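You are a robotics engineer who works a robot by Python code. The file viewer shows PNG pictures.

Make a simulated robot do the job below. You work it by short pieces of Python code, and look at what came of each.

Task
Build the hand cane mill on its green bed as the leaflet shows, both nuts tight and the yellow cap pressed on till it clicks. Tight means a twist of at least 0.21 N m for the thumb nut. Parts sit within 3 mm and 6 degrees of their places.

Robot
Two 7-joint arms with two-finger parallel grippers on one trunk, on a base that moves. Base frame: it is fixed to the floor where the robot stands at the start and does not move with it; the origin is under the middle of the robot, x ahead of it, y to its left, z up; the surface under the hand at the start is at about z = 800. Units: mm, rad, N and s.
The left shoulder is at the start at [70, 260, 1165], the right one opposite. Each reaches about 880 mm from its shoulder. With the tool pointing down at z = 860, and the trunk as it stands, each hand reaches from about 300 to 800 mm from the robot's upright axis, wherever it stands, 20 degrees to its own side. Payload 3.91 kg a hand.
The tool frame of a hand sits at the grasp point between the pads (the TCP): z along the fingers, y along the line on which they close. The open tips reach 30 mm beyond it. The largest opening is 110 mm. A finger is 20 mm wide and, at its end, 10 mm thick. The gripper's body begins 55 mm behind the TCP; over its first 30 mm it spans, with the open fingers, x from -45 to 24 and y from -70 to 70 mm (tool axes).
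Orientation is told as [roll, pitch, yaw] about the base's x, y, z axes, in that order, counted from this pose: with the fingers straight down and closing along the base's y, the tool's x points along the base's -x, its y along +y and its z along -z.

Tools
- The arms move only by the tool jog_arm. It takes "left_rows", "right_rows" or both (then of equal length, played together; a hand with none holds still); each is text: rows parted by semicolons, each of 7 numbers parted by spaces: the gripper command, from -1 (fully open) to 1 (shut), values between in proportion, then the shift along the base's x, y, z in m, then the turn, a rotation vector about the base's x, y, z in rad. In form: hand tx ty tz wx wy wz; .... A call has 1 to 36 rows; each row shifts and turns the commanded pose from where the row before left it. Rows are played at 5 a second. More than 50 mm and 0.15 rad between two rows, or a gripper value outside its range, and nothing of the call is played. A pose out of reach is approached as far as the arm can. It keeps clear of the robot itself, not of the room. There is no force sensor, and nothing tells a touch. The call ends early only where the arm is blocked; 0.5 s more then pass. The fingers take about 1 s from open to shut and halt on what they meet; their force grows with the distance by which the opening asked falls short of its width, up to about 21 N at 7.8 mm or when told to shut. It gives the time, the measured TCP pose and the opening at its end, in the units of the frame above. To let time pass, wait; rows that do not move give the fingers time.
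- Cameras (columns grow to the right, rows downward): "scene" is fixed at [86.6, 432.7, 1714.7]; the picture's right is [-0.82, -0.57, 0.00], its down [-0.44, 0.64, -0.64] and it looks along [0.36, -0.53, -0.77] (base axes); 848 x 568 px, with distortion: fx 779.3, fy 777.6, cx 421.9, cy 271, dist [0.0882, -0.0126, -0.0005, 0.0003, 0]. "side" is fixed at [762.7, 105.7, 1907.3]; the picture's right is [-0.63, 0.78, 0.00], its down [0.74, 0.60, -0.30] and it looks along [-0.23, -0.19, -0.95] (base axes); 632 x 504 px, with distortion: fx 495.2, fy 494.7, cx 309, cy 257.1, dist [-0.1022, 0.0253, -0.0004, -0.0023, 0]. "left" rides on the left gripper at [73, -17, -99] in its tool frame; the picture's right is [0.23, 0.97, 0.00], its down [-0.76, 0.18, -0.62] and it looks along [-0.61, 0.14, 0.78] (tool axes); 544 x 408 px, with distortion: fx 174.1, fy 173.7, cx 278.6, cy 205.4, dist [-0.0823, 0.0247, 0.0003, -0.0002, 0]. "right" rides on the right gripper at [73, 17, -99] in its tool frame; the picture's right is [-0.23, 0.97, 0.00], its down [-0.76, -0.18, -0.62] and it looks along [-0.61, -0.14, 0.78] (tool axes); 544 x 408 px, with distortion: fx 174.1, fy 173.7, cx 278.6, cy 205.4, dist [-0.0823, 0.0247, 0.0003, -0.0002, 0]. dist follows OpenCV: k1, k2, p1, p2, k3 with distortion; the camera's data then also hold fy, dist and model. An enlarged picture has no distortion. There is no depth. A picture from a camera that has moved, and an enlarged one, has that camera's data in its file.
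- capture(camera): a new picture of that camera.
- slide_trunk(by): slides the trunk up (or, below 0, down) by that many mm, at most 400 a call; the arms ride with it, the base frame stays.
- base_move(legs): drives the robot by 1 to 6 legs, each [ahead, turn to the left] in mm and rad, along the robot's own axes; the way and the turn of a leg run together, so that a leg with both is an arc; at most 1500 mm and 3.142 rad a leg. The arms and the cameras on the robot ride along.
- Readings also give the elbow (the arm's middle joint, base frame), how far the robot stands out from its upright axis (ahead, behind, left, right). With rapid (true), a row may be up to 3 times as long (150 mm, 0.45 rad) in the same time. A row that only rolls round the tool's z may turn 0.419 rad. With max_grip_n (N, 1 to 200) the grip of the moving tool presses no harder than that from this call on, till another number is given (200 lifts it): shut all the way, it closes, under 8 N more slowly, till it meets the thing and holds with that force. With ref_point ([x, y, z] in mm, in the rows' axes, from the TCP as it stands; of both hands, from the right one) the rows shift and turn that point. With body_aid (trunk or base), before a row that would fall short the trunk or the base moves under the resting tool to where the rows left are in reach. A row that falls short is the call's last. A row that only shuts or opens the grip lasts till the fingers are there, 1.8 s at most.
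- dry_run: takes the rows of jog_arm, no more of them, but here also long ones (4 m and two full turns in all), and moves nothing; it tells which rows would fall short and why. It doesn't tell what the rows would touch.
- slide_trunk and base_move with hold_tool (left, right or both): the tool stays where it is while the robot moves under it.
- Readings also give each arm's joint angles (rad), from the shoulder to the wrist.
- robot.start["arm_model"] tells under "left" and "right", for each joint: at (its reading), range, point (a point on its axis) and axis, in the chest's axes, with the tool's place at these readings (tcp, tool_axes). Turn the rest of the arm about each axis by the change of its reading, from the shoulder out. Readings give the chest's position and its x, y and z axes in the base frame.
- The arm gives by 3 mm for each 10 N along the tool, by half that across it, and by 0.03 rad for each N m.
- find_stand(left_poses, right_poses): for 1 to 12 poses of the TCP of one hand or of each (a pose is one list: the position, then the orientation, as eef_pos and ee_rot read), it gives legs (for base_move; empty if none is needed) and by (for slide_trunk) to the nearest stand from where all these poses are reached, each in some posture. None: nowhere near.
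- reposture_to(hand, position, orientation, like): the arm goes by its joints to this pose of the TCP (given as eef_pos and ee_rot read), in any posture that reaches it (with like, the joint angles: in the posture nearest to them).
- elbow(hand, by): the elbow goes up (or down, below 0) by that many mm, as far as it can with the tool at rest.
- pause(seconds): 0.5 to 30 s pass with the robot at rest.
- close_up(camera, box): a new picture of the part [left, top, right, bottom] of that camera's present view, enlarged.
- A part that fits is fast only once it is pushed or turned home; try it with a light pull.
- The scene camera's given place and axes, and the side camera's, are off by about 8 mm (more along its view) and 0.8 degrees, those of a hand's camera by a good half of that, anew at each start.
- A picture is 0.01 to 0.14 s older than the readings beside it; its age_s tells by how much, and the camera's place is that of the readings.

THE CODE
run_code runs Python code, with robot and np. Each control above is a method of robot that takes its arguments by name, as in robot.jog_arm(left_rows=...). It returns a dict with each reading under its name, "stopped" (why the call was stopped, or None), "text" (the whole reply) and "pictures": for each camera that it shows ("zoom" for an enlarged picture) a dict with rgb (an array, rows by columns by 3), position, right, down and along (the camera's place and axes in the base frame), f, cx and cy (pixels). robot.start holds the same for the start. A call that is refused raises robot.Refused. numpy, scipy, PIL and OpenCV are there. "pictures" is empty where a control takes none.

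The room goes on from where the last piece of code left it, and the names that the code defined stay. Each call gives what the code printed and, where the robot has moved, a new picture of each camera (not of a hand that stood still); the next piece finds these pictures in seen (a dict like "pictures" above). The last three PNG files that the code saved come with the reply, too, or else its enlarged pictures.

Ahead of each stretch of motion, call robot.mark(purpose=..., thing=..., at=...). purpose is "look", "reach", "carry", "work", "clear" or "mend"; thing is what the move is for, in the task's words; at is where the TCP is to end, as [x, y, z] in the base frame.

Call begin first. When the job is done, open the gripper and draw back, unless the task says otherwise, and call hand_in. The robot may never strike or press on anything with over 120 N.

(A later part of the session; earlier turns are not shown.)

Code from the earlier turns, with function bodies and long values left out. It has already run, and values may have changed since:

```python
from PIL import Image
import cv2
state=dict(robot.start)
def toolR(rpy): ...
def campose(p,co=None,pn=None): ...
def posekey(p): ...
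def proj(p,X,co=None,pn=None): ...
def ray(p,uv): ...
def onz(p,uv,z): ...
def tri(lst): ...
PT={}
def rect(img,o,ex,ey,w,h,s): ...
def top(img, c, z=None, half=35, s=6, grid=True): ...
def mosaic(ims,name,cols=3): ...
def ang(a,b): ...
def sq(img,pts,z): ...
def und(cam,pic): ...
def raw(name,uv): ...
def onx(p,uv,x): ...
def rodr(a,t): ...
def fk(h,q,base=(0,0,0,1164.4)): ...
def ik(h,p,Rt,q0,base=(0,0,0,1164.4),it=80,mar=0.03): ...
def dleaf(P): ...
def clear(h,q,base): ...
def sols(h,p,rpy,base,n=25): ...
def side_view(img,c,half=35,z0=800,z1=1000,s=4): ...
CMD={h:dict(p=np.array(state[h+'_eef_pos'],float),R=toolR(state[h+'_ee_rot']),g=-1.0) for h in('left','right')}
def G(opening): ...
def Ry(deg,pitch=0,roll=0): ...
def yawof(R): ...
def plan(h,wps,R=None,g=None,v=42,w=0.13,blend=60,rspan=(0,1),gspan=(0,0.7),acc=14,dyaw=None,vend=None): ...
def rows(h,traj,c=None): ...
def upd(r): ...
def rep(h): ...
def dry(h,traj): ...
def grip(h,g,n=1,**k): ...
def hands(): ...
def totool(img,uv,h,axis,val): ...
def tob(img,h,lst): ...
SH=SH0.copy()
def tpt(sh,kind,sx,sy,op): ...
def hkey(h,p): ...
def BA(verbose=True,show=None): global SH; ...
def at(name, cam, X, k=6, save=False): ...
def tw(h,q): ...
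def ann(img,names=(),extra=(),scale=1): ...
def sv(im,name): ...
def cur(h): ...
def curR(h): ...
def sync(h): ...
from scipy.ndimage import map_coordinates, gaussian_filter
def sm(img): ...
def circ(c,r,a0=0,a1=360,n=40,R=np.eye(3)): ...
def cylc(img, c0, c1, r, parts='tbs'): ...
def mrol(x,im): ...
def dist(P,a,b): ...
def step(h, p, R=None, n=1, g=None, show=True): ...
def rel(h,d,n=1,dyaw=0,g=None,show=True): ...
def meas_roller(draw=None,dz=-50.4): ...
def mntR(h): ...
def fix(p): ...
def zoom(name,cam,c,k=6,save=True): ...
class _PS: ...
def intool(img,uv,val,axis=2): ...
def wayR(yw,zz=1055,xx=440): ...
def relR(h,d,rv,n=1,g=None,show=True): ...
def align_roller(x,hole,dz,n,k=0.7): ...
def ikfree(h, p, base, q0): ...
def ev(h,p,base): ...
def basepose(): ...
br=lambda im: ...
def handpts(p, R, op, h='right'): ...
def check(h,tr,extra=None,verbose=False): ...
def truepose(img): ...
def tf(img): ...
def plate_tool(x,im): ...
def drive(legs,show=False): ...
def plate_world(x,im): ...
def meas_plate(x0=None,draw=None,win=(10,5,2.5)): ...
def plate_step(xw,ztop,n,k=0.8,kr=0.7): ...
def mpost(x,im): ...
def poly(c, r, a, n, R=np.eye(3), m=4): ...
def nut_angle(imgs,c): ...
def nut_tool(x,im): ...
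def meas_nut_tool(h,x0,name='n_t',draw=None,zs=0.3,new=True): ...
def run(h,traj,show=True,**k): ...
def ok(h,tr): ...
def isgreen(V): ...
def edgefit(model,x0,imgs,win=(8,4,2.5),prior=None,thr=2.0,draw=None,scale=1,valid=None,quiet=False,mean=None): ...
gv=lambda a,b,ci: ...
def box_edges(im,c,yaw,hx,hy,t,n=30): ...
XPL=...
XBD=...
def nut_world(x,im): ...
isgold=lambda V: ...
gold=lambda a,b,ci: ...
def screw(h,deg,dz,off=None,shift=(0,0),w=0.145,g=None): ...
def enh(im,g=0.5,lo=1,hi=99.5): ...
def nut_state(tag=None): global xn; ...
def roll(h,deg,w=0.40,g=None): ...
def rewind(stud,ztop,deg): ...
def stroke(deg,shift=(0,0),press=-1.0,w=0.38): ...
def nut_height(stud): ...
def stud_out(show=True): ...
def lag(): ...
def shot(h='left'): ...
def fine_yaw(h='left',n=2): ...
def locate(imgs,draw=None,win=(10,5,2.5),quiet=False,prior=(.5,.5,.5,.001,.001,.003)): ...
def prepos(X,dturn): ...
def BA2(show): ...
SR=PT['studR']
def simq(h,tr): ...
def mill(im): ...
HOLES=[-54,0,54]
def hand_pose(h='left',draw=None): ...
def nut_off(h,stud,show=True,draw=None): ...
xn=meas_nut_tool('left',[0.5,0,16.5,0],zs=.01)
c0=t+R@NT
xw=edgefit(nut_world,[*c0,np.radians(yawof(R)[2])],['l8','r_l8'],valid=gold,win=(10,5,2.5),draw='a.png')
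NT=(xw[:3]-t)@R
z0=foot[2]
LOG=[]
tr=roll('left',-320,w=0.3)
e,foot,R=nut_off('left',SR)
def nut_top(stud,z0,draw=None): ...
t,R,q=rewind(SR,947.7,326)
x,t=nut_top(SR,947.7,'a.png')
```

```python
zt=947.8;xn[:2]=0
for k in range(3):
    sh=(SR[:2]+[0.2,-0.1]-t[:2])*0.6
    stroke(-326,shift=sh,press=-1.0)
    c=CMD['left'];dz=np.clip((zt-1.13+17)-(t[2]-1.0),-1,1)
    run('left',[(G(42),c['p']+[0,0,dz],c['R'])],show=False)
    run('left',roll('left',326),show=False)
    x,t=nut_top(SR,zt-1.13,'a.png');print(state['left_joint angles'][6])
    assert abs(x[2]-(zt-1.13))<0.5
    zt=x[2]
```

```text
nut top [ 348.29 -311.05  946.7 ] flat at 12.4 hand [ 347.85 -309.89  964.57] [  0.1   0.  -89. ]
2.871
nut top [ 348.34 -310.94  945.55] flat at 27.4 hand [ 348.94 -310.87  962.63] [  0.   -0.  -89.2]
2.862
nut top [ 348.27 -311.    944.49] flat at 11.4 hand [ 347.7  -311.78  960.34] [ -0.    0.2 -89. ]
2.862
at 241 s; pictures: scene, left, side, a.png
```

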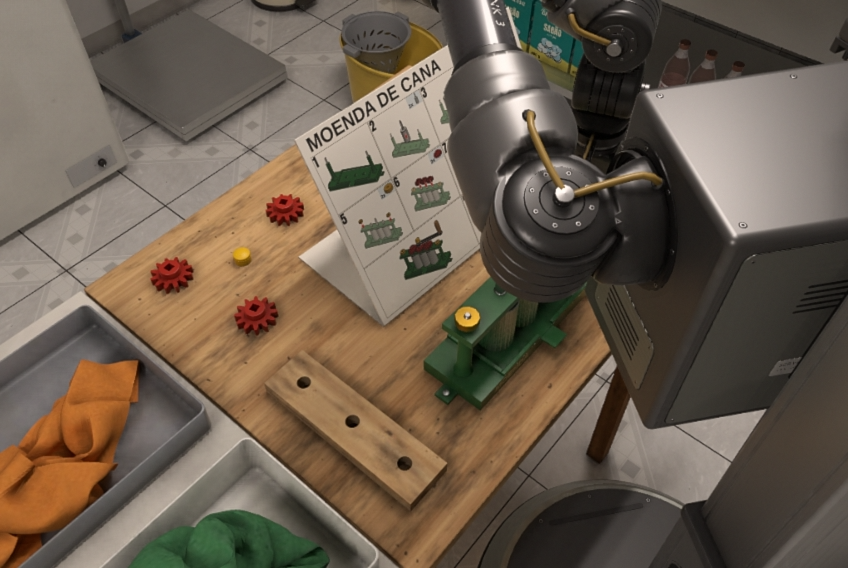

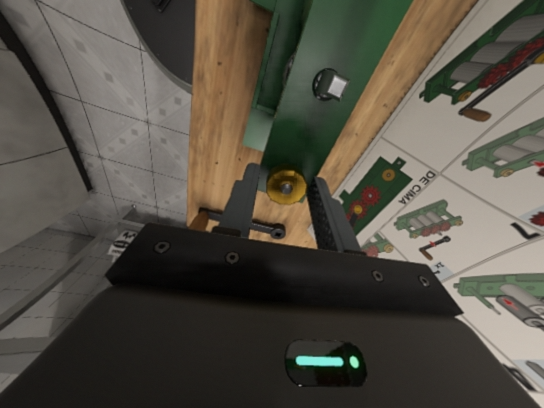

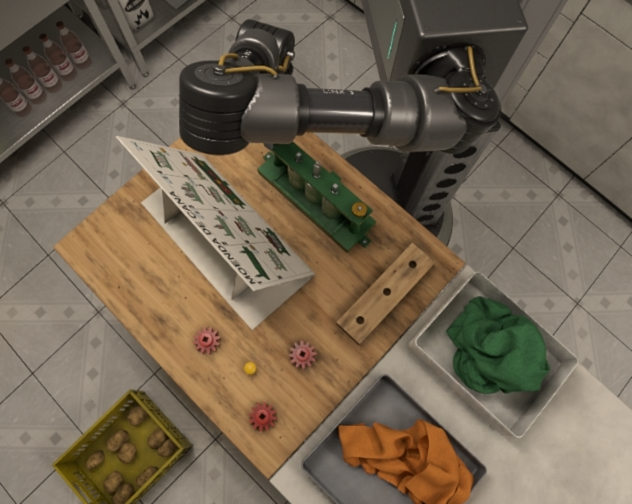

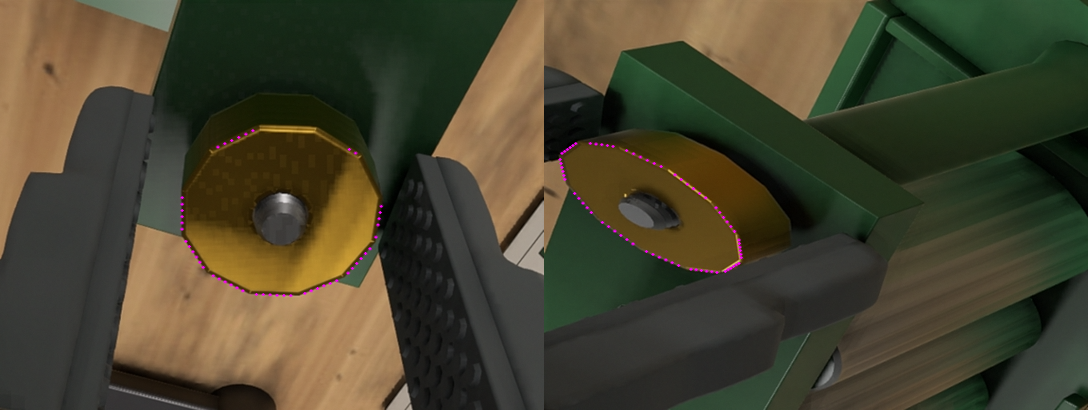

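```python
sh=(SR[:2]+[0.2,-0.1]-t[:2])*0.6
c=CMD['left'];p=c['p']+[sh[0],sh[1],0.7]
run('left',[(G(35),p,c['R']),(1.0,p,c['R'])],show=False)
c=CMD['left'];tr=roll('left',-155,w=0.36)
Rl=tr[-1][2];tr+=[(1.0,c['p'].copy(),rodr(-c['R'][:,2],np.radians(-10*k))@Rl) for k in range(1,6)]
run('left',tr,show=False)
LOG=[];xn[:3]=[0,0.1,17];nut_state()
run('left',roll('left',-20,w=0.2),show=False);xn[:3]=[0,0.1,17];nut_state()
mosaic([enh(i) for i in LOG],'b.png',2)
a=fine_yaw();print(a.round(3),state['left_ee_rot'])
```

```text
yaw 66.6 z 961.7 cmd z 959.4 open 29.2 nut [ 0.03  0.17 17.  ] angle 4.5 J7 -0.709
yaw 46.0 z 962.7 cmd z 959.4 open 31.1 nut [ 0.64  0.09 17.  ] angle 8.0 J7 -1.072
[ 348.78  -310.631  962.542    0.299    0.185   46.208] [0.004, 0.003, 0.803]
at 247 s; pictures: scene, left, side, b.png
```

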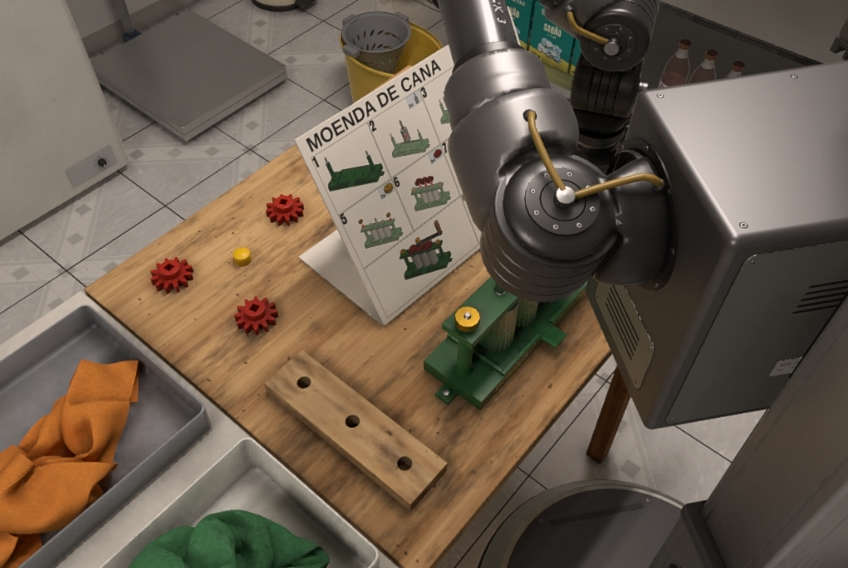

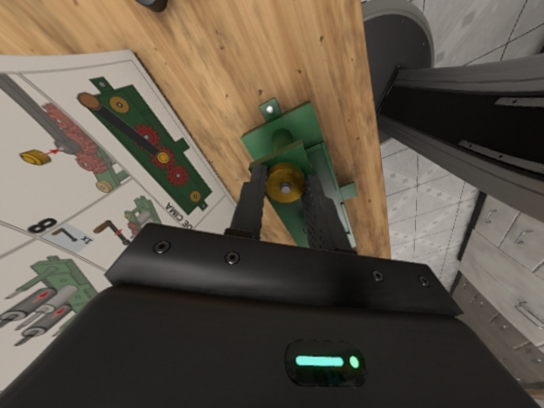

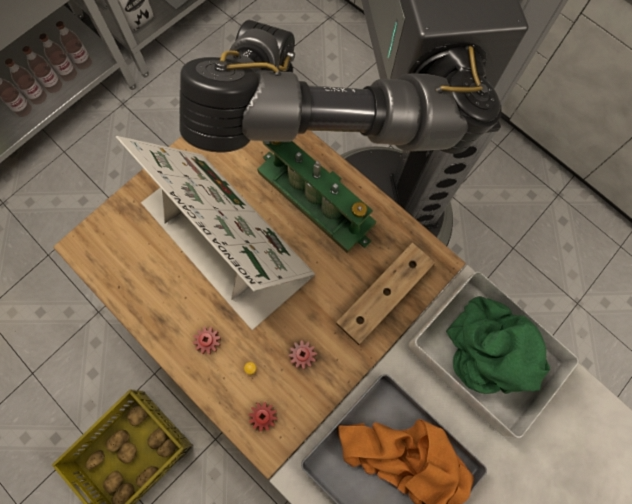

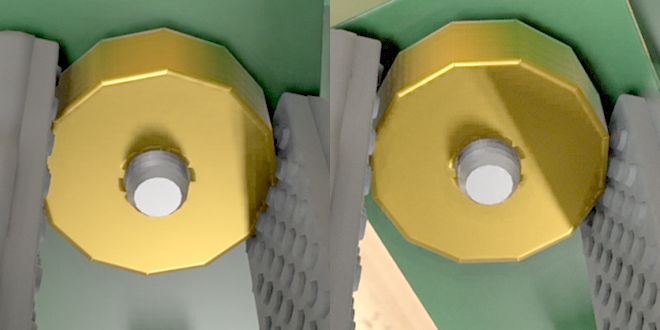

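```python
run('left',roll('left',-19,w=0.2),show=False);xn[:3]=[0,0.1,17];nut_state()
a=fine_yaw();ra=state['left_ee_rot'][2]
grip('left',G(42))
b=fine_yaw();print(b.round(3),'spring-back deg',(b-a)[5].round(3),'N m',(np.radians(a-b)[5]/0.03).round(2),'by reading',(ra-state['left_ee_rot'][2])/0.03)
x,t=nut_top(SR,943.8,'a.png')
```

```text
yaw 26.8 z 963.9 cmd z 959.4 open 29.2 nut [ 0.95 -0.26 17.  ] angle 14.3 J7 -1.401
left t 249.1 pos [349.7, -312.0, 962.4] rpy [ 0.06  0.11 26.76] open 42.5 err [ 0.5 -1.4  3. ] [-0.    0.13 -0.24] q [1.911, 0.099, -2.054, 2.283, -1.016, -0.014, -1.403] elb [529.2, -227.9, 1351.4] chest [29.5, -130.4, 1239.6]
[ 349.161 -311.052  962.091    0.195    0.089   26.951] spring-back deg -0.034 N m 0.02 by reading 0.0
nut top [ 348.25 -310.68  943.73] flat at 1.9 hand [ 349.16 -311.05  962.06] [ 0.2  0.1 26.9]
at 249 s; pictures: scene, left, side, a.png
```

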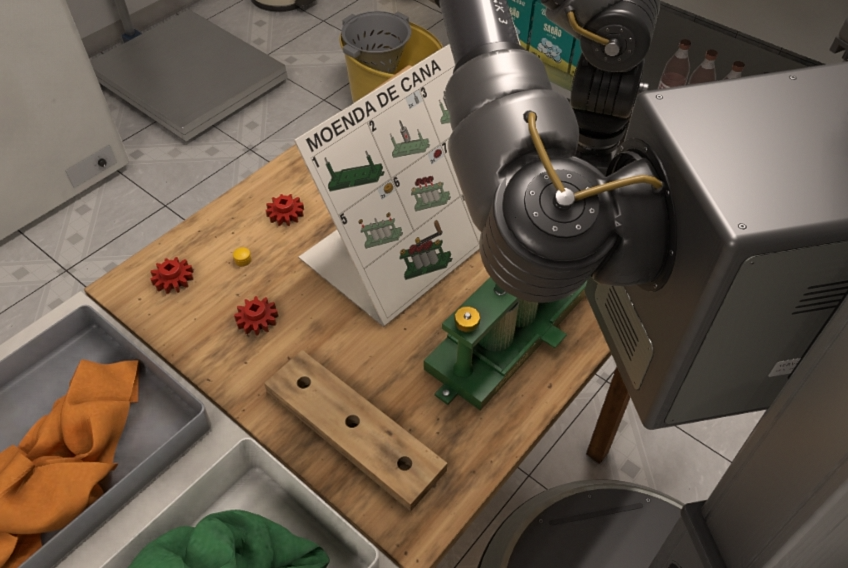

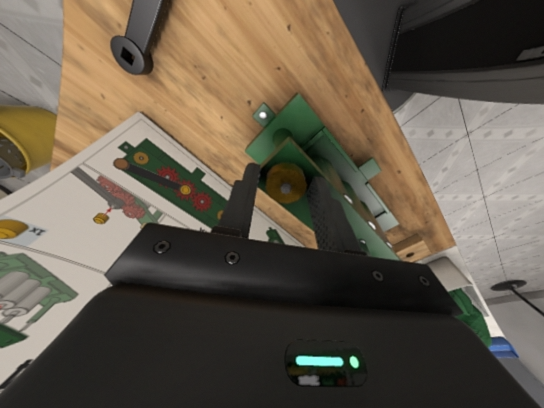

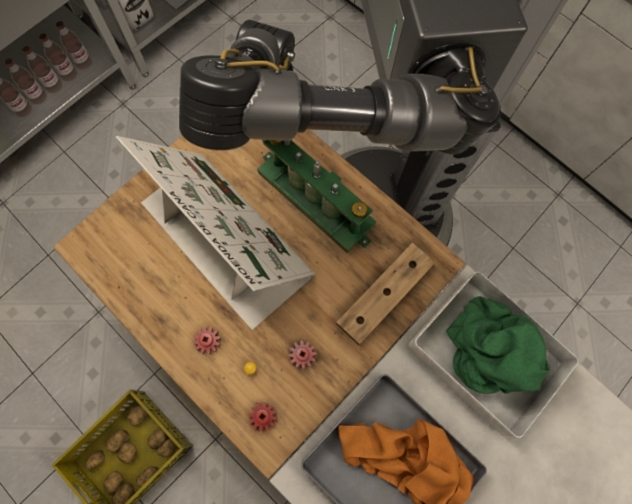

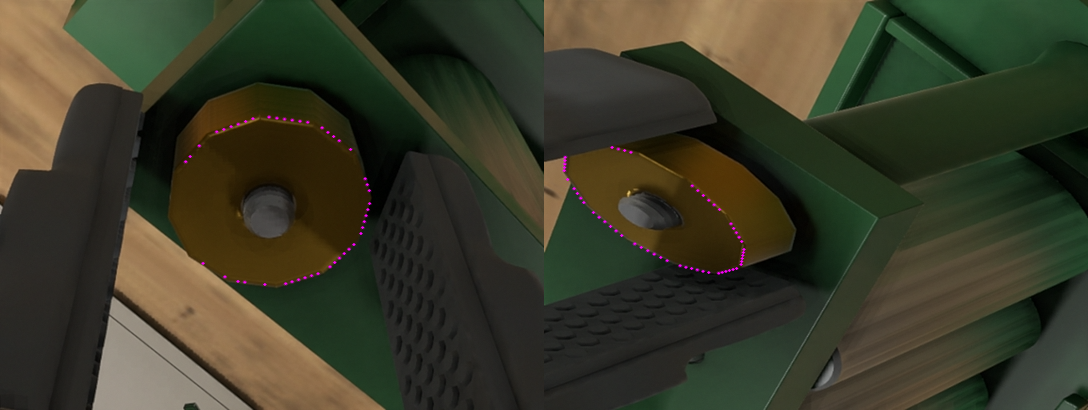

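```python
c=CMD['left'];p=c['p']+[-0.6,0.1,-1.0]
run('left',[(G(35),p,c['R']),(1.0,p,c['R'])])
y0=fine_yaw(n=1)[5]-yawof(CMD['left']['R'])[2];print('lag',y0)
for k in range(4):
    c=CMD['left'];run('left',[(1.0,c['p'].copy(),rodr(-c['R'][:,2],np.radians(-1.5))@c['R'])],show=False)
    a=fine_yaw(n=1);d=a[5]-yawof(CMD['left']['R'])[2];print('lag',d.round(2),'open',state['left_opening'],'yaw',a[5].round(2))
    if d>0.25: break
```

```text
left t 249.8 pos [349.4, -311.8, 962.3] rpy [ 0.11  0.   26.7 ] open 29.4 err [ 0.8 -1.3  3.9] [ 0.1   0.05 -0.3 ] q [1.911, 0.099, -2.054, 2.283, -1.016, -0.016, -1.403] elb [529.2, -227.9, 1351.4] chest [29.4, -130.4, 1239.7]
lag -0.09607727260040733
lag 0.16 open 29.4 yaw 25.66
lag 0.77 open 29.4 yaw 24.77
at 251 s; pictures: scene, left, side, 765_zoom.png, 766_zoom.png, 767_zoom.png
```

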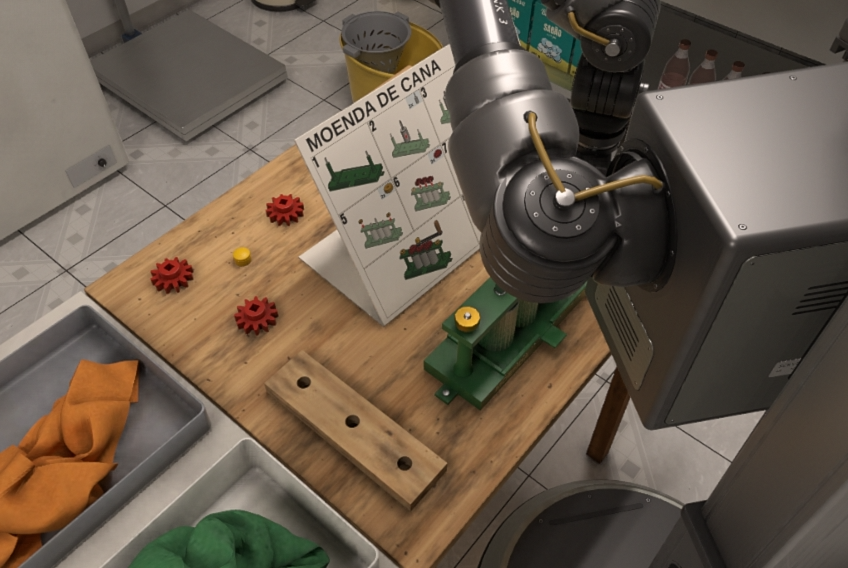

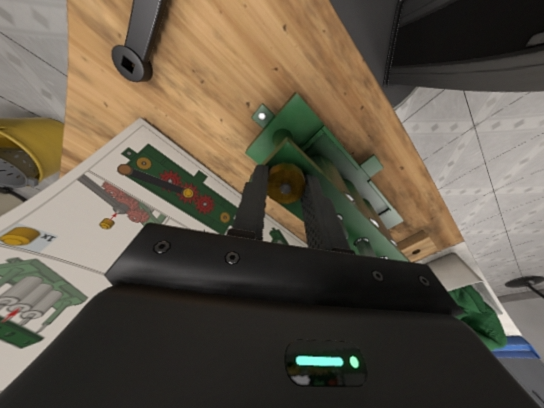

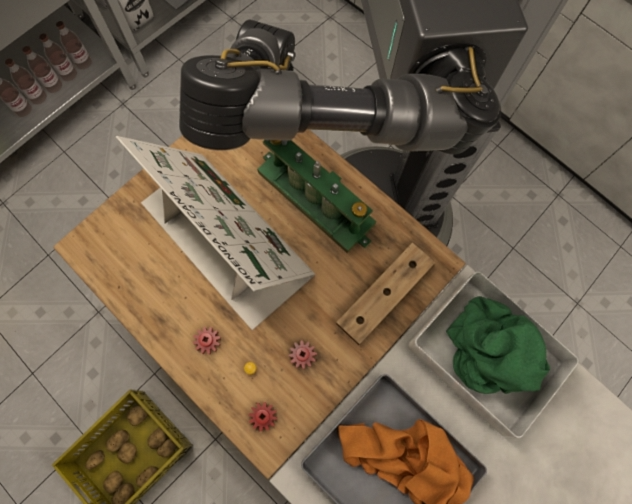

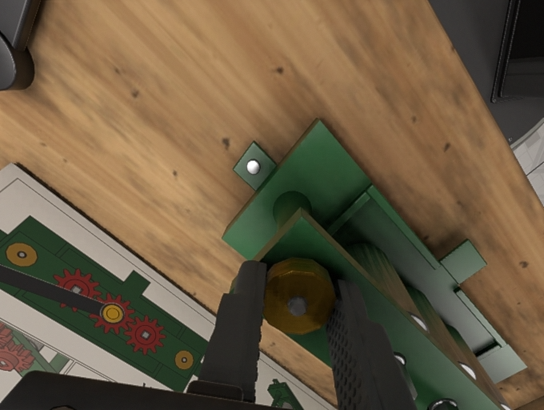

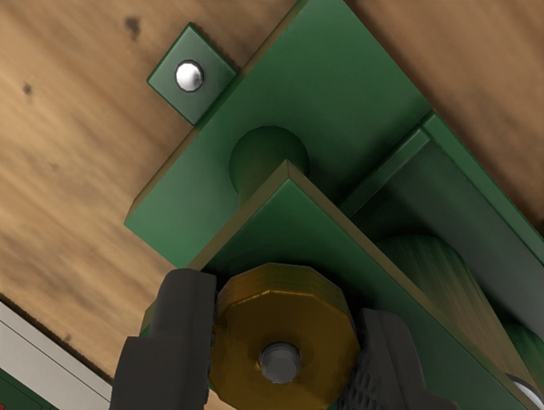

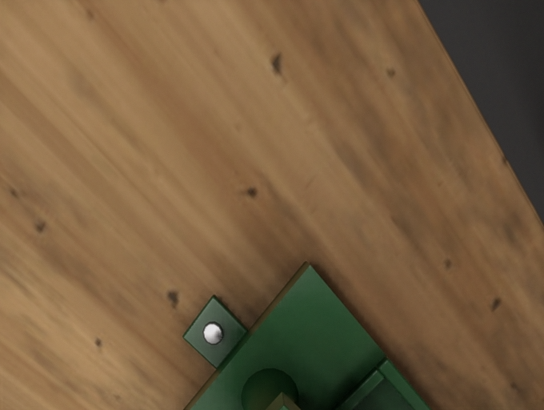

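```python
a=fine_yaw();ra=state['left_ee_rot'][2]
grip('left',G(42))
b=fine_yaw();print(b.round(3),'spring-back deg',(b-a)[5].round(3),'N m',(np.radians(a-b)[5]/0.03).round(2),'by reading',(ra-state['left_ee_rot'][2])/0.03)
x,t=nut_top(SR,943.8,'a.png')
def gear_outline(c,a,z=0,R=np.eye(3)):
    pass
mosaic([top('d_g2',PT['GB'],PT['GB'][2]-12,half=34,s=7),top('d_g2',PT['GB'],half=34,s=7),top('s_g2',PT['GC'],PT['GC'][2]-12,half=34,s=7),top('s_g2',PT['GC'],half=34,s=7)],'b.png',2)
```

```text
left t 251.4 pos [348.7, -310.8, 959.7] rpy [ 0.06  0.11 23.89] open 42.3 err [ 0.1 -0.3  1.3] [ 0.01  0.13 -0.11] q [1.908, 0.099, -2.054, 2.283, -1.018, -0.017, -1.454] elb [531.2, -225.4, 1350.9] chest [29.5, -130.2, 1239.6]
[ 349.264 -310.215  960.508    0.185    0.134   24.045] spring-back deg -0.736 N m 0.43 by reading 0.30000000000000027
nut top [ 348.28 -310.64  943.68] flat at 1.7 hand [ 349.26 -310.21  960.52] [ 0.2  0.1 24. ]
at 251 s; pictures: scene, left, side, a.png, b.png
```

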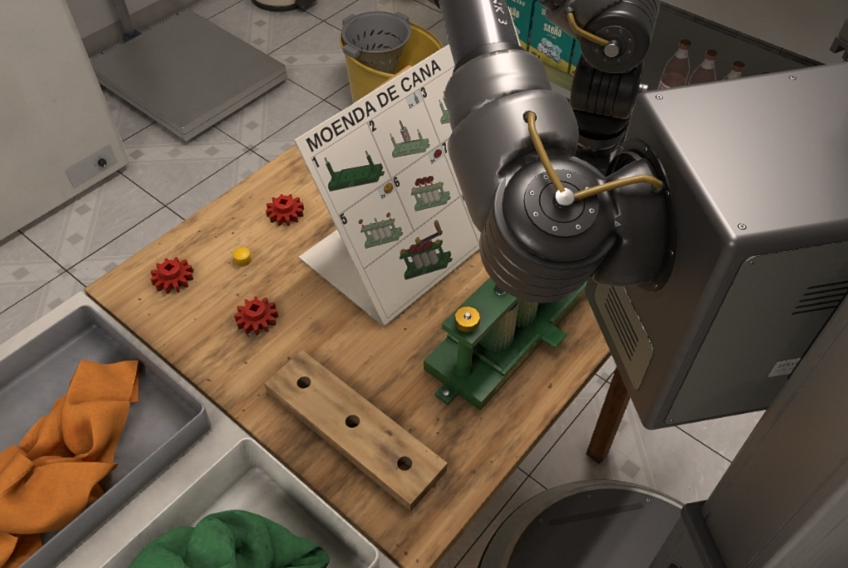

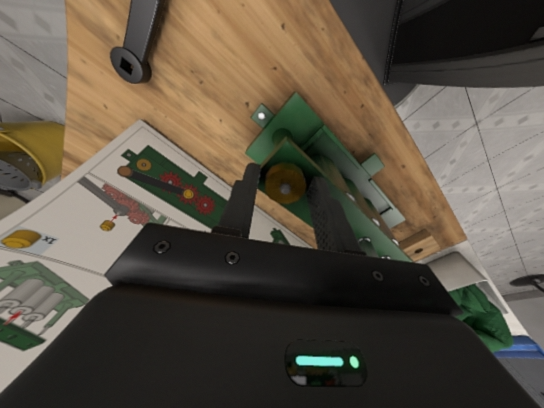

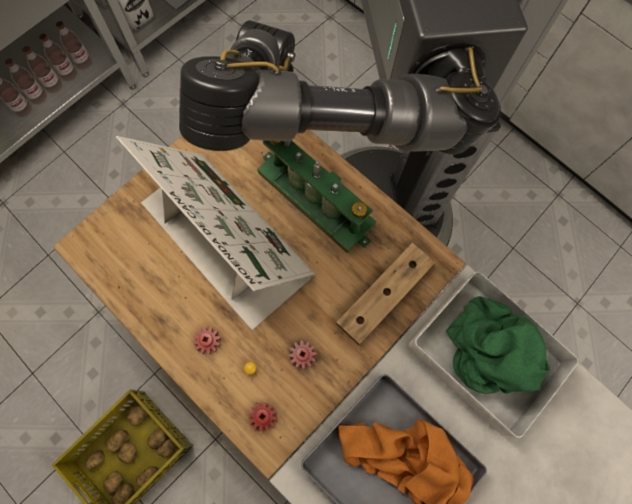

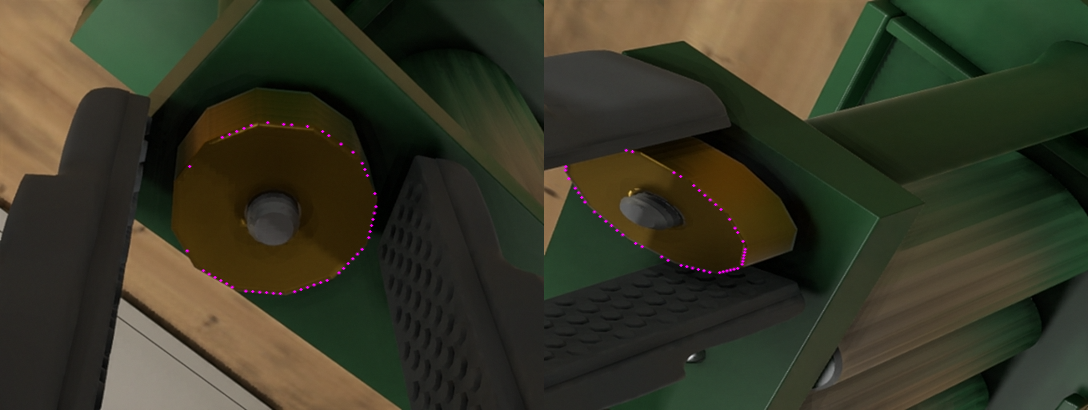

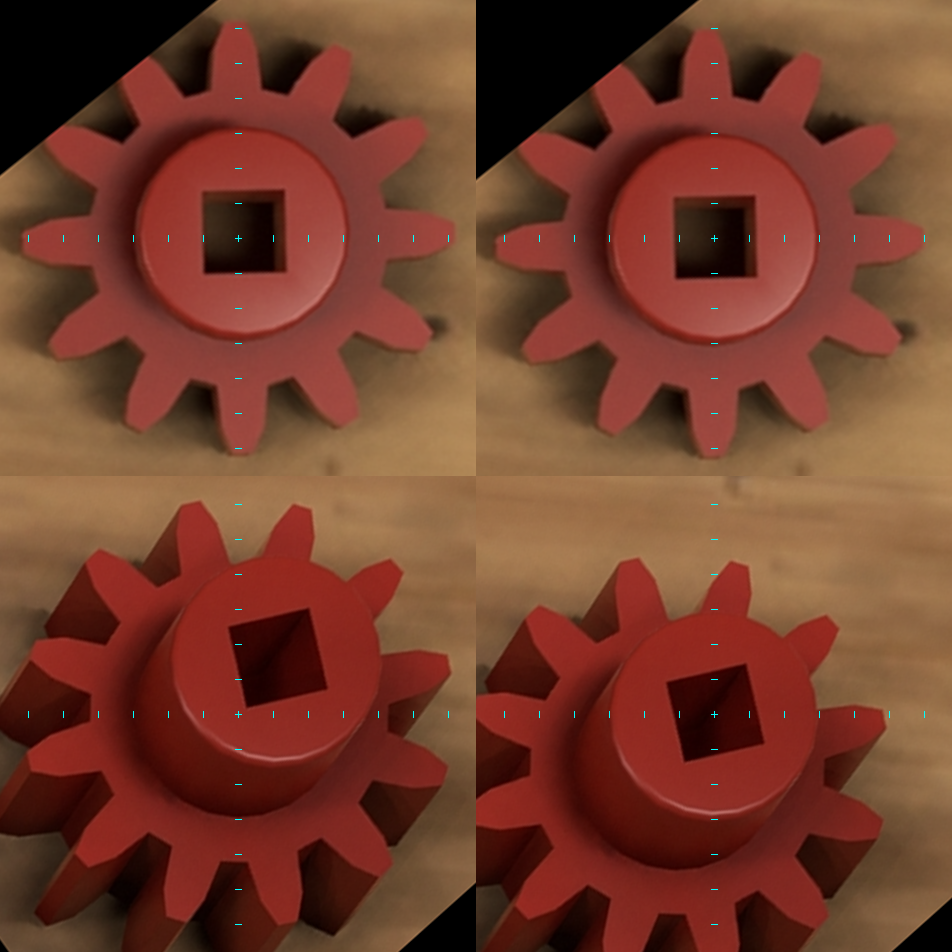

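```python
CMD['left']['p']=b[:3].copy();CMD['left']['R']=Ry(b[5],b[4],b[3])
GA=PT['GA'];p0=CMD['left']['p']
tr=plan('left',[[p0[0],p0[1],1055],[570,-220,1132],[715,-165,1132],[GA[0],GA[1],1010],[GA[0],GA[1],905]],R=Ry(201.9),dyaw=201.9-b[5],g=G(46),blend=[45,40,35,50],rspan=(0.08,0.85),v=40,acc=9)
assert ok('left',tr);check('left',tr);print(simq('left',tr).round(2))
robot.mark(purpose='reach',thing='red gear behind the leaflet',at=[GA[0],GA[1],845.6])
run('left',tr)
print('clear now',clear('left',np.array(state['left_joint angles']),basepose()));check('left',plan('left',[[GA[0],GA[1],845]]))
at('l9_a','left',GA,k=4);at('l9_b','left',(PT['GA']+PT['CAP'])/2,k=2)
mosaic([ann(k,PT.keys()) for k in('l9_a','l9_b')],'a.png',2)
at('s11','scene',PT['hM']+[0,0,125],k=5,save=True);p=at('d11','side',PT['hM']+[0,0,125],k=6,save=True)
```

```text
33 every row is in reach
hand-leaflet 38 arm axis-leaflet 127
[ 1.76  0.79 -2.29  1.26 -1.05  0.3   0.06]
left t 258.5 pos [780.0, -157.1, 908.2] rpy [  -0.17   -0.17 -158.65] open 45.2 err [-1.4  0.4  3.2] [ 0.1   0.22 -0.55] q [1.709, 0.806, -2.182, 1.232, -1.115, 0.26, 0.007] elb [637.2, 10.0, 1264.8] chest [29.7, -130.2, 1242.6]
clear now 135.37189413965308
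hand-leaflet 86 arm axis-leaflet 110
at 259 s; pictures: scene, left, side, a.png, s11.png, d11.png
```

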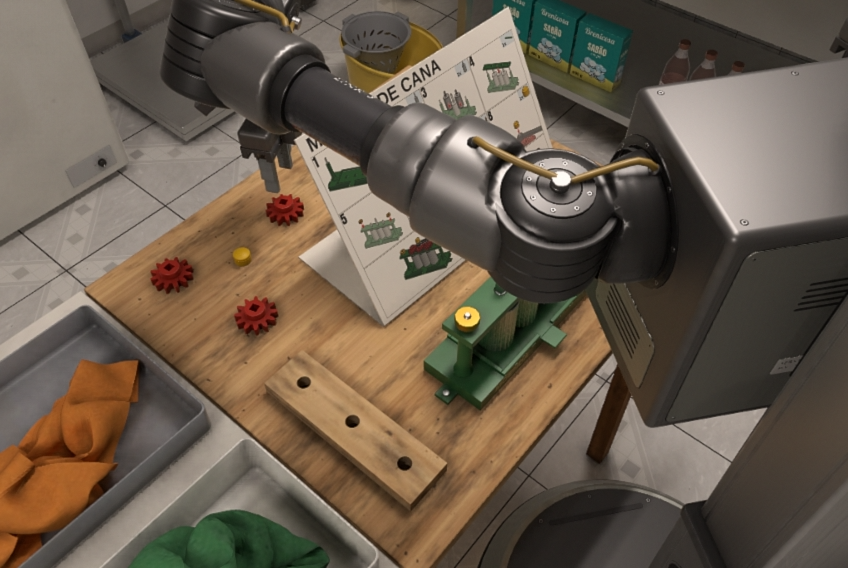

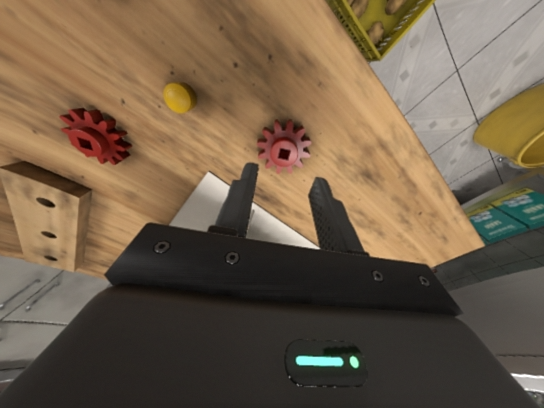

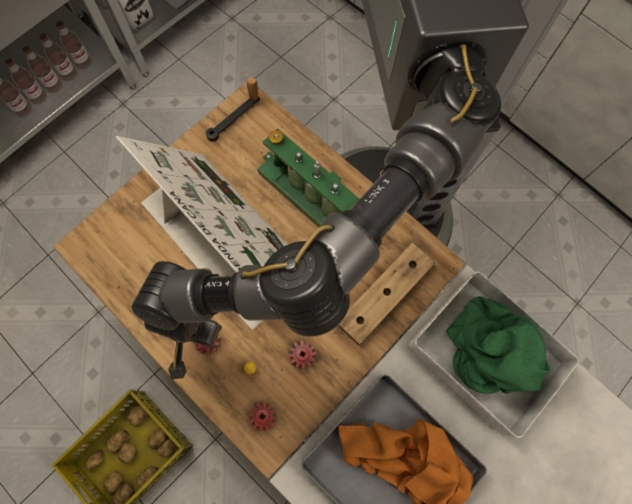

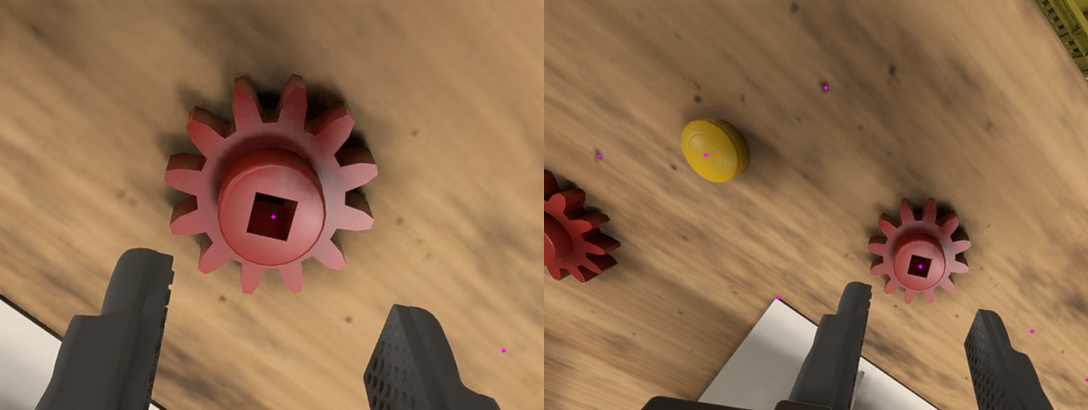

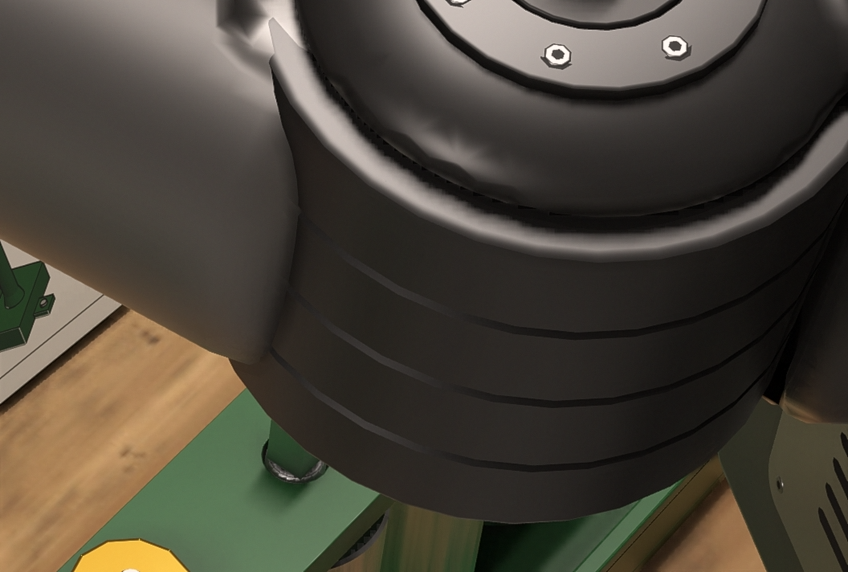

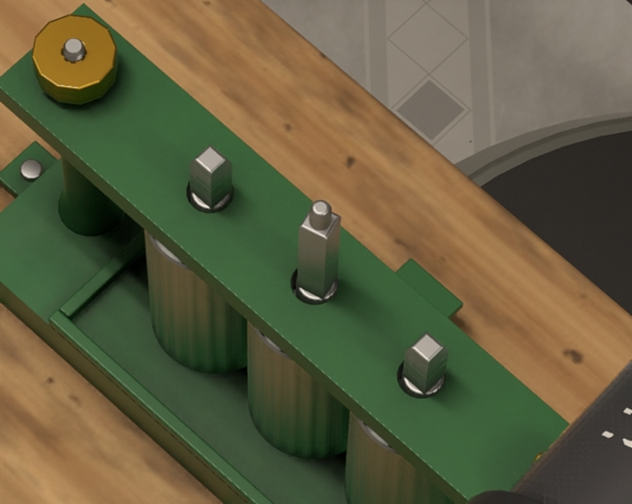

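```python
print({k:np.round(v,1).tolist() for k,v in PT.items()})
rep('left');rep('right');print(basepose())
zoom('ga0','left',[272,215],k=2.5)
```

```text
{'GA': [781.4, -157.5, 825.8], 'GB': [826.6, 44.4, 825.8], 'GC': [671.4, 27.3, 825.8], 'K': [388.5, -498.6, 818.4], 'Kh': [241.2, -486.0, 885.5], 'N1': [473.1, 9.3, 815.8], 'N2': [831.9, -45.3, 816.1], 'P1': [783.4, -253.1, 811.8], 'P2': [777.0, -323.5, 811.8], 'R1': [533.1, 79.5, 983.5], 'R1b': [532.7, 79.6, 911.6], 'R2': [443.2, 87.3, 951.0], 'R3': [353.7, 95.4, 951.1], 'boltL': [373.3, -24.9, 808.4], 'boltR': [344.9, -347.9, 808.4], 'cBL': [421.9, -41.2, 823.8], 'cBR': [395.7, -340.0, 823.7], 'cFL': [322.6, -32.8, 823.6], 'cFR': [296.3, -331.1, 823.5], 'hL': [363.8, -132.5, 823.7], 'hM': [359.1, -186.4, 823.8], 'hR': [354.3, -240.2, 823.7], 'lfB': [699.9, -96.4, 801.9], 'sp1': [819.2, -75.0, 800.2], 'sp3': [725.3, 12.1, 800.2], 'sp4': [743.8, 80.3, 800.3], 'spL': [286.3, -165.3, 823.0], 'spR': [283.5, -194.0, 822.8], 'studL': [370.2, -61.9, 947.6], 'studR': [348.0, -310.9, 947.7], 'CAP': [765.9, -42.1, 820.2], 'tL': [363.6, -132.1, 952.7], 'tM': [358.9, -185.9, 985.0], 'tR': [354.7, -239.8, 952.6], 'P3': [772.3, -377.4, 811.8], 'P4': [767.5, -431.3, 811.8]}
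left t 258.5 pos [780.0, -157.1, 908.2] rpy [  -0.17   -0.17 -158.65] open 45.2 err [-1.4  0.4  3.2] [ 0.1   0.22 -0.55] q [1.709, 0.806, -2.182, 1.232, -1.115, 0.26, 0.007] elb [637.2, 10.0, 1264.8] chest [29.7, -130.2, 1242.6]
right t 258.5 pos [117.0, -590.6, 1074.9] rpy [ -0.11   0.   152.75] open 44.4 err [-0.7  0.8  0.4] [ 0.1  -0.05  0.  ] q [2.302, 0.709, -2.197, 2.428, -1.096, 0.272, -0.232] elb [-76.4, -694.8, 1433.3] chest [29.7, -130.2, 1242.6]
(29.7, -130.2, -0.75, 1242.6)
at 259 s; pictures: ga0.png
```

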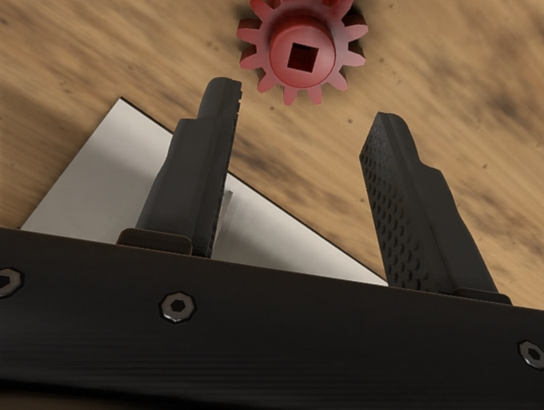

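```python
at('ga1','left',PT['GA'],k=6,save=True)
at('ga2','side',PT['GA'],k=6,save=True)
print(proj('ga1',PT['GA']))
Image.fromarray(top('ga1',PT['GA'],half=36,s=9)).save('a.png')
```

```text
[274.44850788 216.37791769]
at 259 s; pictures: ga1.png, ga2.png, a.png
```

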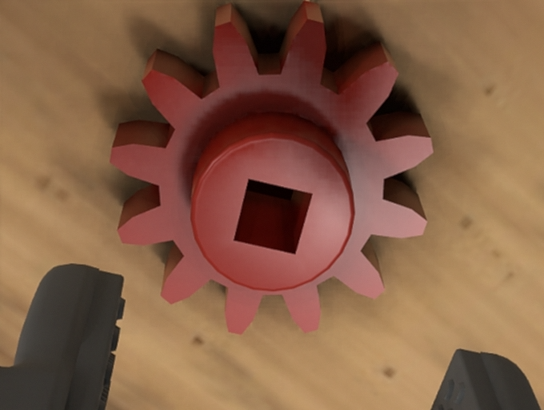

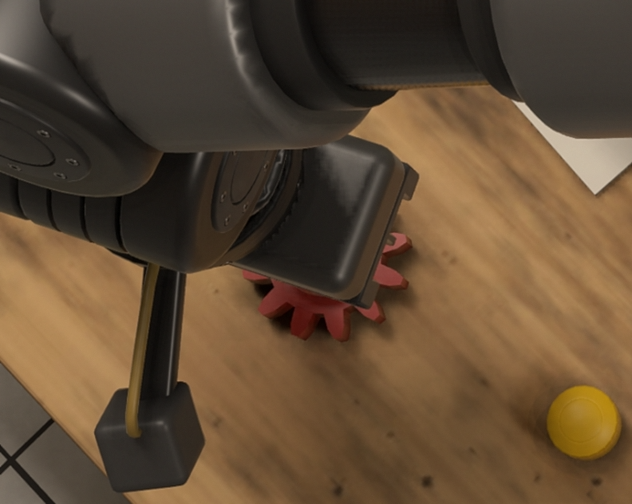

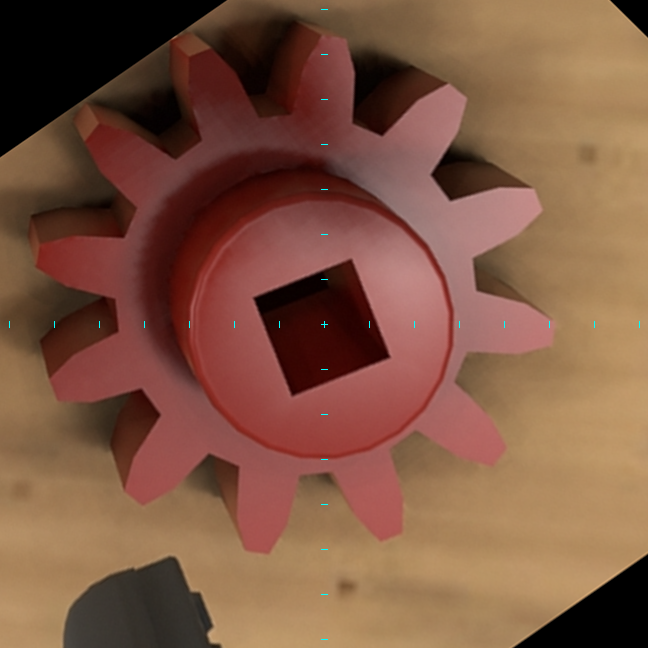

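```python
c,a,s=sq('ga1',[(248,179.3),(311,193),(296,254),(234,239.3)],825.8);print(c,a,s)
t,R=truepose('ga1');print(t,yawof(R))
CMD['left']['p']=t.copy();CMD['left']['R']=R.copy()
tr=plan('left',[[c[0],c[1],846.2]],R=Ry(180+a),g=G(42),v=25,acc=10)
check('left',tr);assert ok('left',tr)
run('left',tr)
zoom('ga3','left',[283,165],k=4)
```

```text
[ 781.1 -157.2] 22.2 11.67
[ 780.05635272 -157.36961342  908.08444549] [  -0.12205118   -0.30677192 -158.57266863]
hand-leaflet 84 arm axis-leaflet 110
5 every row is in reach
left t 259.9 pos [780.4, -156.9, 844.7] rpy [   0.      0.23 -157.51] open 41.8 err [-0.7  0.3 -1.5] [ 0.09 -0.21  0.29] q [1.56, 0.771, -2.168, 1.143, -1.007, 0.225, 0.01] elb [635.2, -1.9, 1224.4] chest [29.3, -130.2, 1242.7]
at 260 s; pictures: scene, left, side, ga3.png
```

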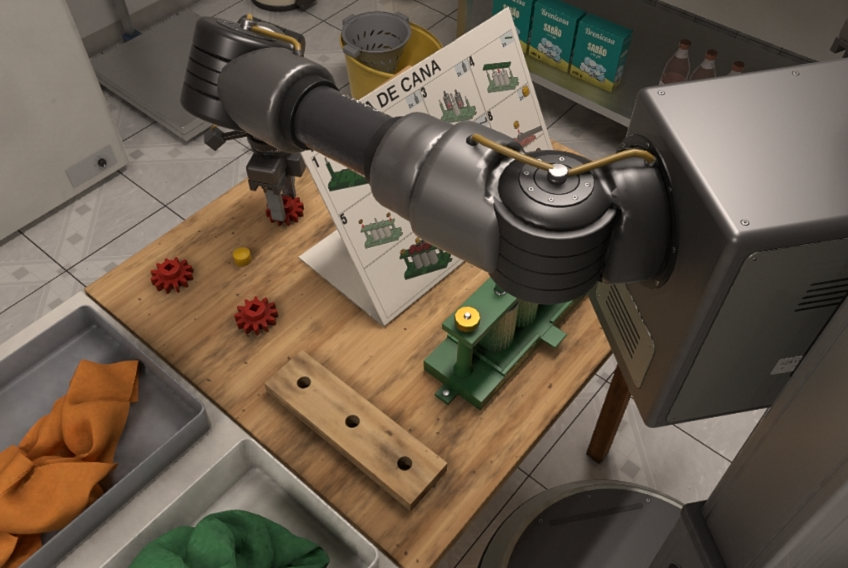

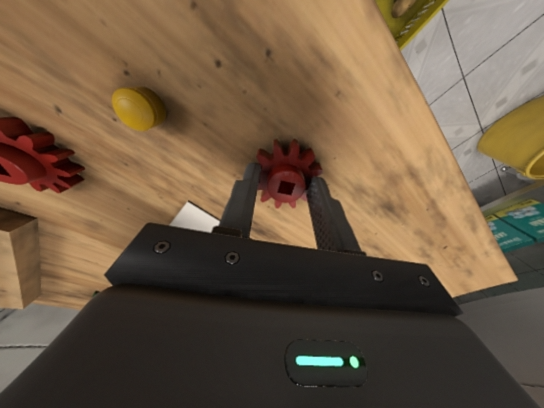

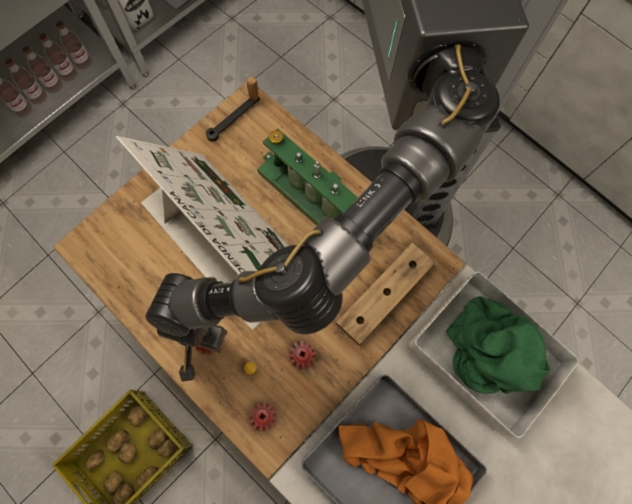

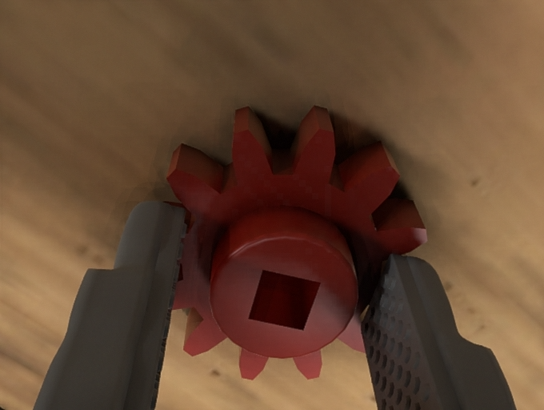

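```python
pts=[(262,269.5),(320,282),(303,330),(249,318)]
for z in (18,19,20,21):
    P=intool('ga3',pts,z);print(z,P.mean(0).round(2),np.linalg.norm(P-np.roll(P,1,0),axis=1).round(2))
print(SH)
grip('left',1.0)
zoom('ga4','left',[283,180],k=6)
```

```text
18 [ 0.16  0.71 18.  ] [11.61 11.72 11.85 11.53]
19 [-0.45  0.91 19.  ] [11.71 11.82 11.95 11.63]
20 [-1.07  1.11 20.  ] [11.82 11.92 12.06 11.73]
21 [-1.69  1.31 21.  ] [11.92 12.03 12.16 11.83]
[ 23.55543322  23.4216951   25.20790473  45.94267876 -64.62027741
   5.55248921  16.39819028 -48.94883246   9.76935664   0.87303578
  29.10193594]
left t 260.9 pos [780.1, -157.2, 844.8] rpy [   0.      0.11 -157.62] open 29.5 err [-1.   0.  -1.4] [ 0.04 -0.11  0.18] q [1.56, 0.773, -2.168, 1.143, -1.005, 0.227, 0.01] elb [635.2, -1.9, 1224.4] chest [27.5, -129.1, 1242.8]
at 261 s; pictures: scene, left, side, ga4.png
```

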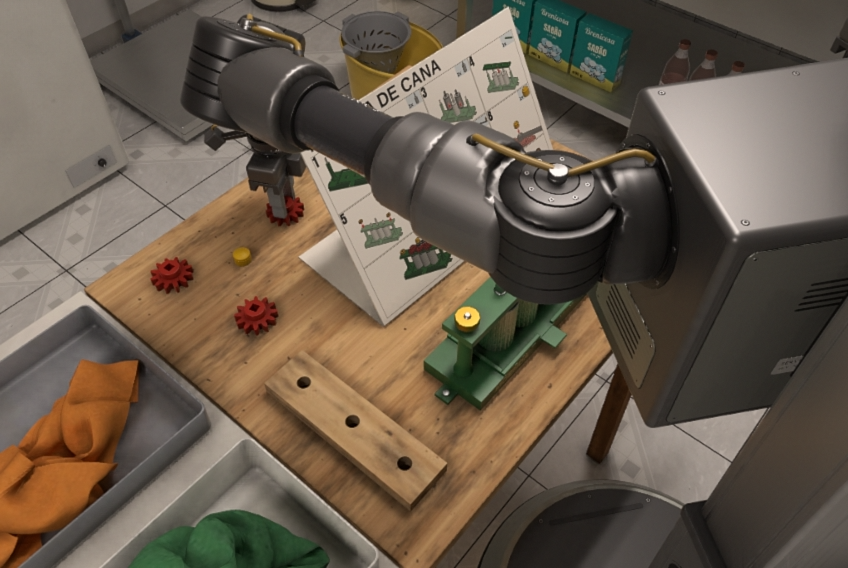

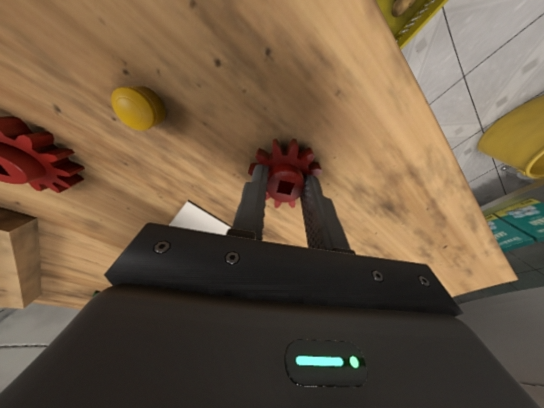

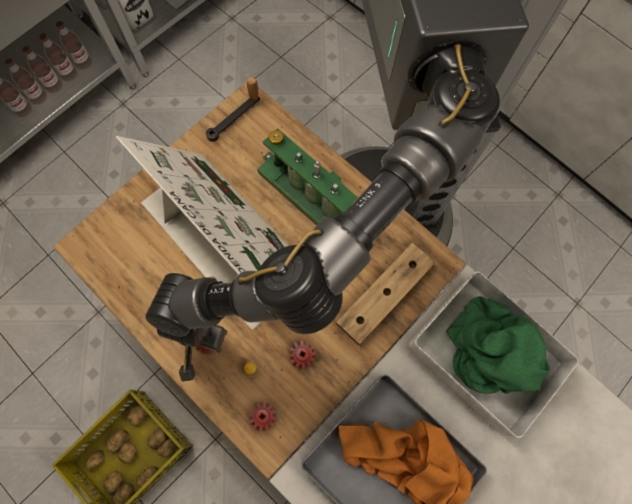

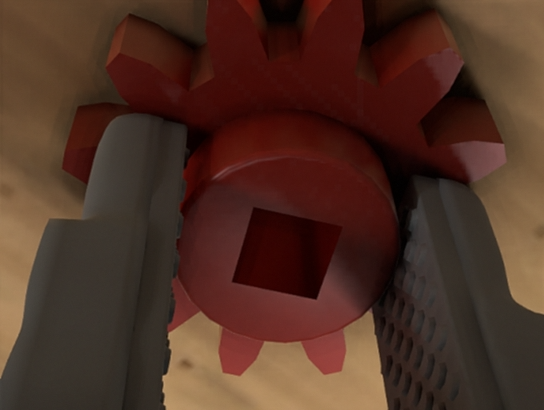

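```python
pts=[(253,207.3),(342,226),(317,299),(232,282)]
def insq(img,pts,z):
    P=intool(img,pts,z)[:,:2];c=P.mean(0);q=(P-c)@[1,1j]
    return c.round(2),round(np.degrees(np.angle(np.sum(-(q/abs(q))**4)))/4,2),round(np.mean(abs(q))*2**.5,2)
for z in (18,19,20): print(z,insq('ga4',pts,z))
dturn=np.radians(-15)+0.75
X=prepos([363.6,-132.0,1050],dturn);print(X,dturn)
tr=plan('left',[[778,-158,1040],[715,-168,1130],[570,-222,1130],X],R=Ry(174.9-np.degrees(dturn)),rspan=(0.25,1),blend=[70,60,80])
gearpts=[[31*np.cos(a),31*np.sin(a),45] for a in np.linspace(0,2*np.pi,12,endpoint=False)]
check('left',tr,gearpts);print(ok('left',tr),simq('left',tr).round(2))
```

```text
18 (array([0.26, 0.06]), np.float64(0.24), np.float64(11.71))
19 (array([-0.36,  0.26]), np.float64(0.24), np.float64(11.82))
20 (array([-0.98,  0.45]), np.float64(0.24), np.float64(11.92))
[ 322.97600729 -289.30471002 1050.        ] 0.4882006122008506
hand-leaflet 20 arm axis-leaflet 114
20 every row is in reach
True [ 2.03  0.15 -1.78  2.43 -1.14  0.2   0.87]
at 261 s; pictures: scene, side
```

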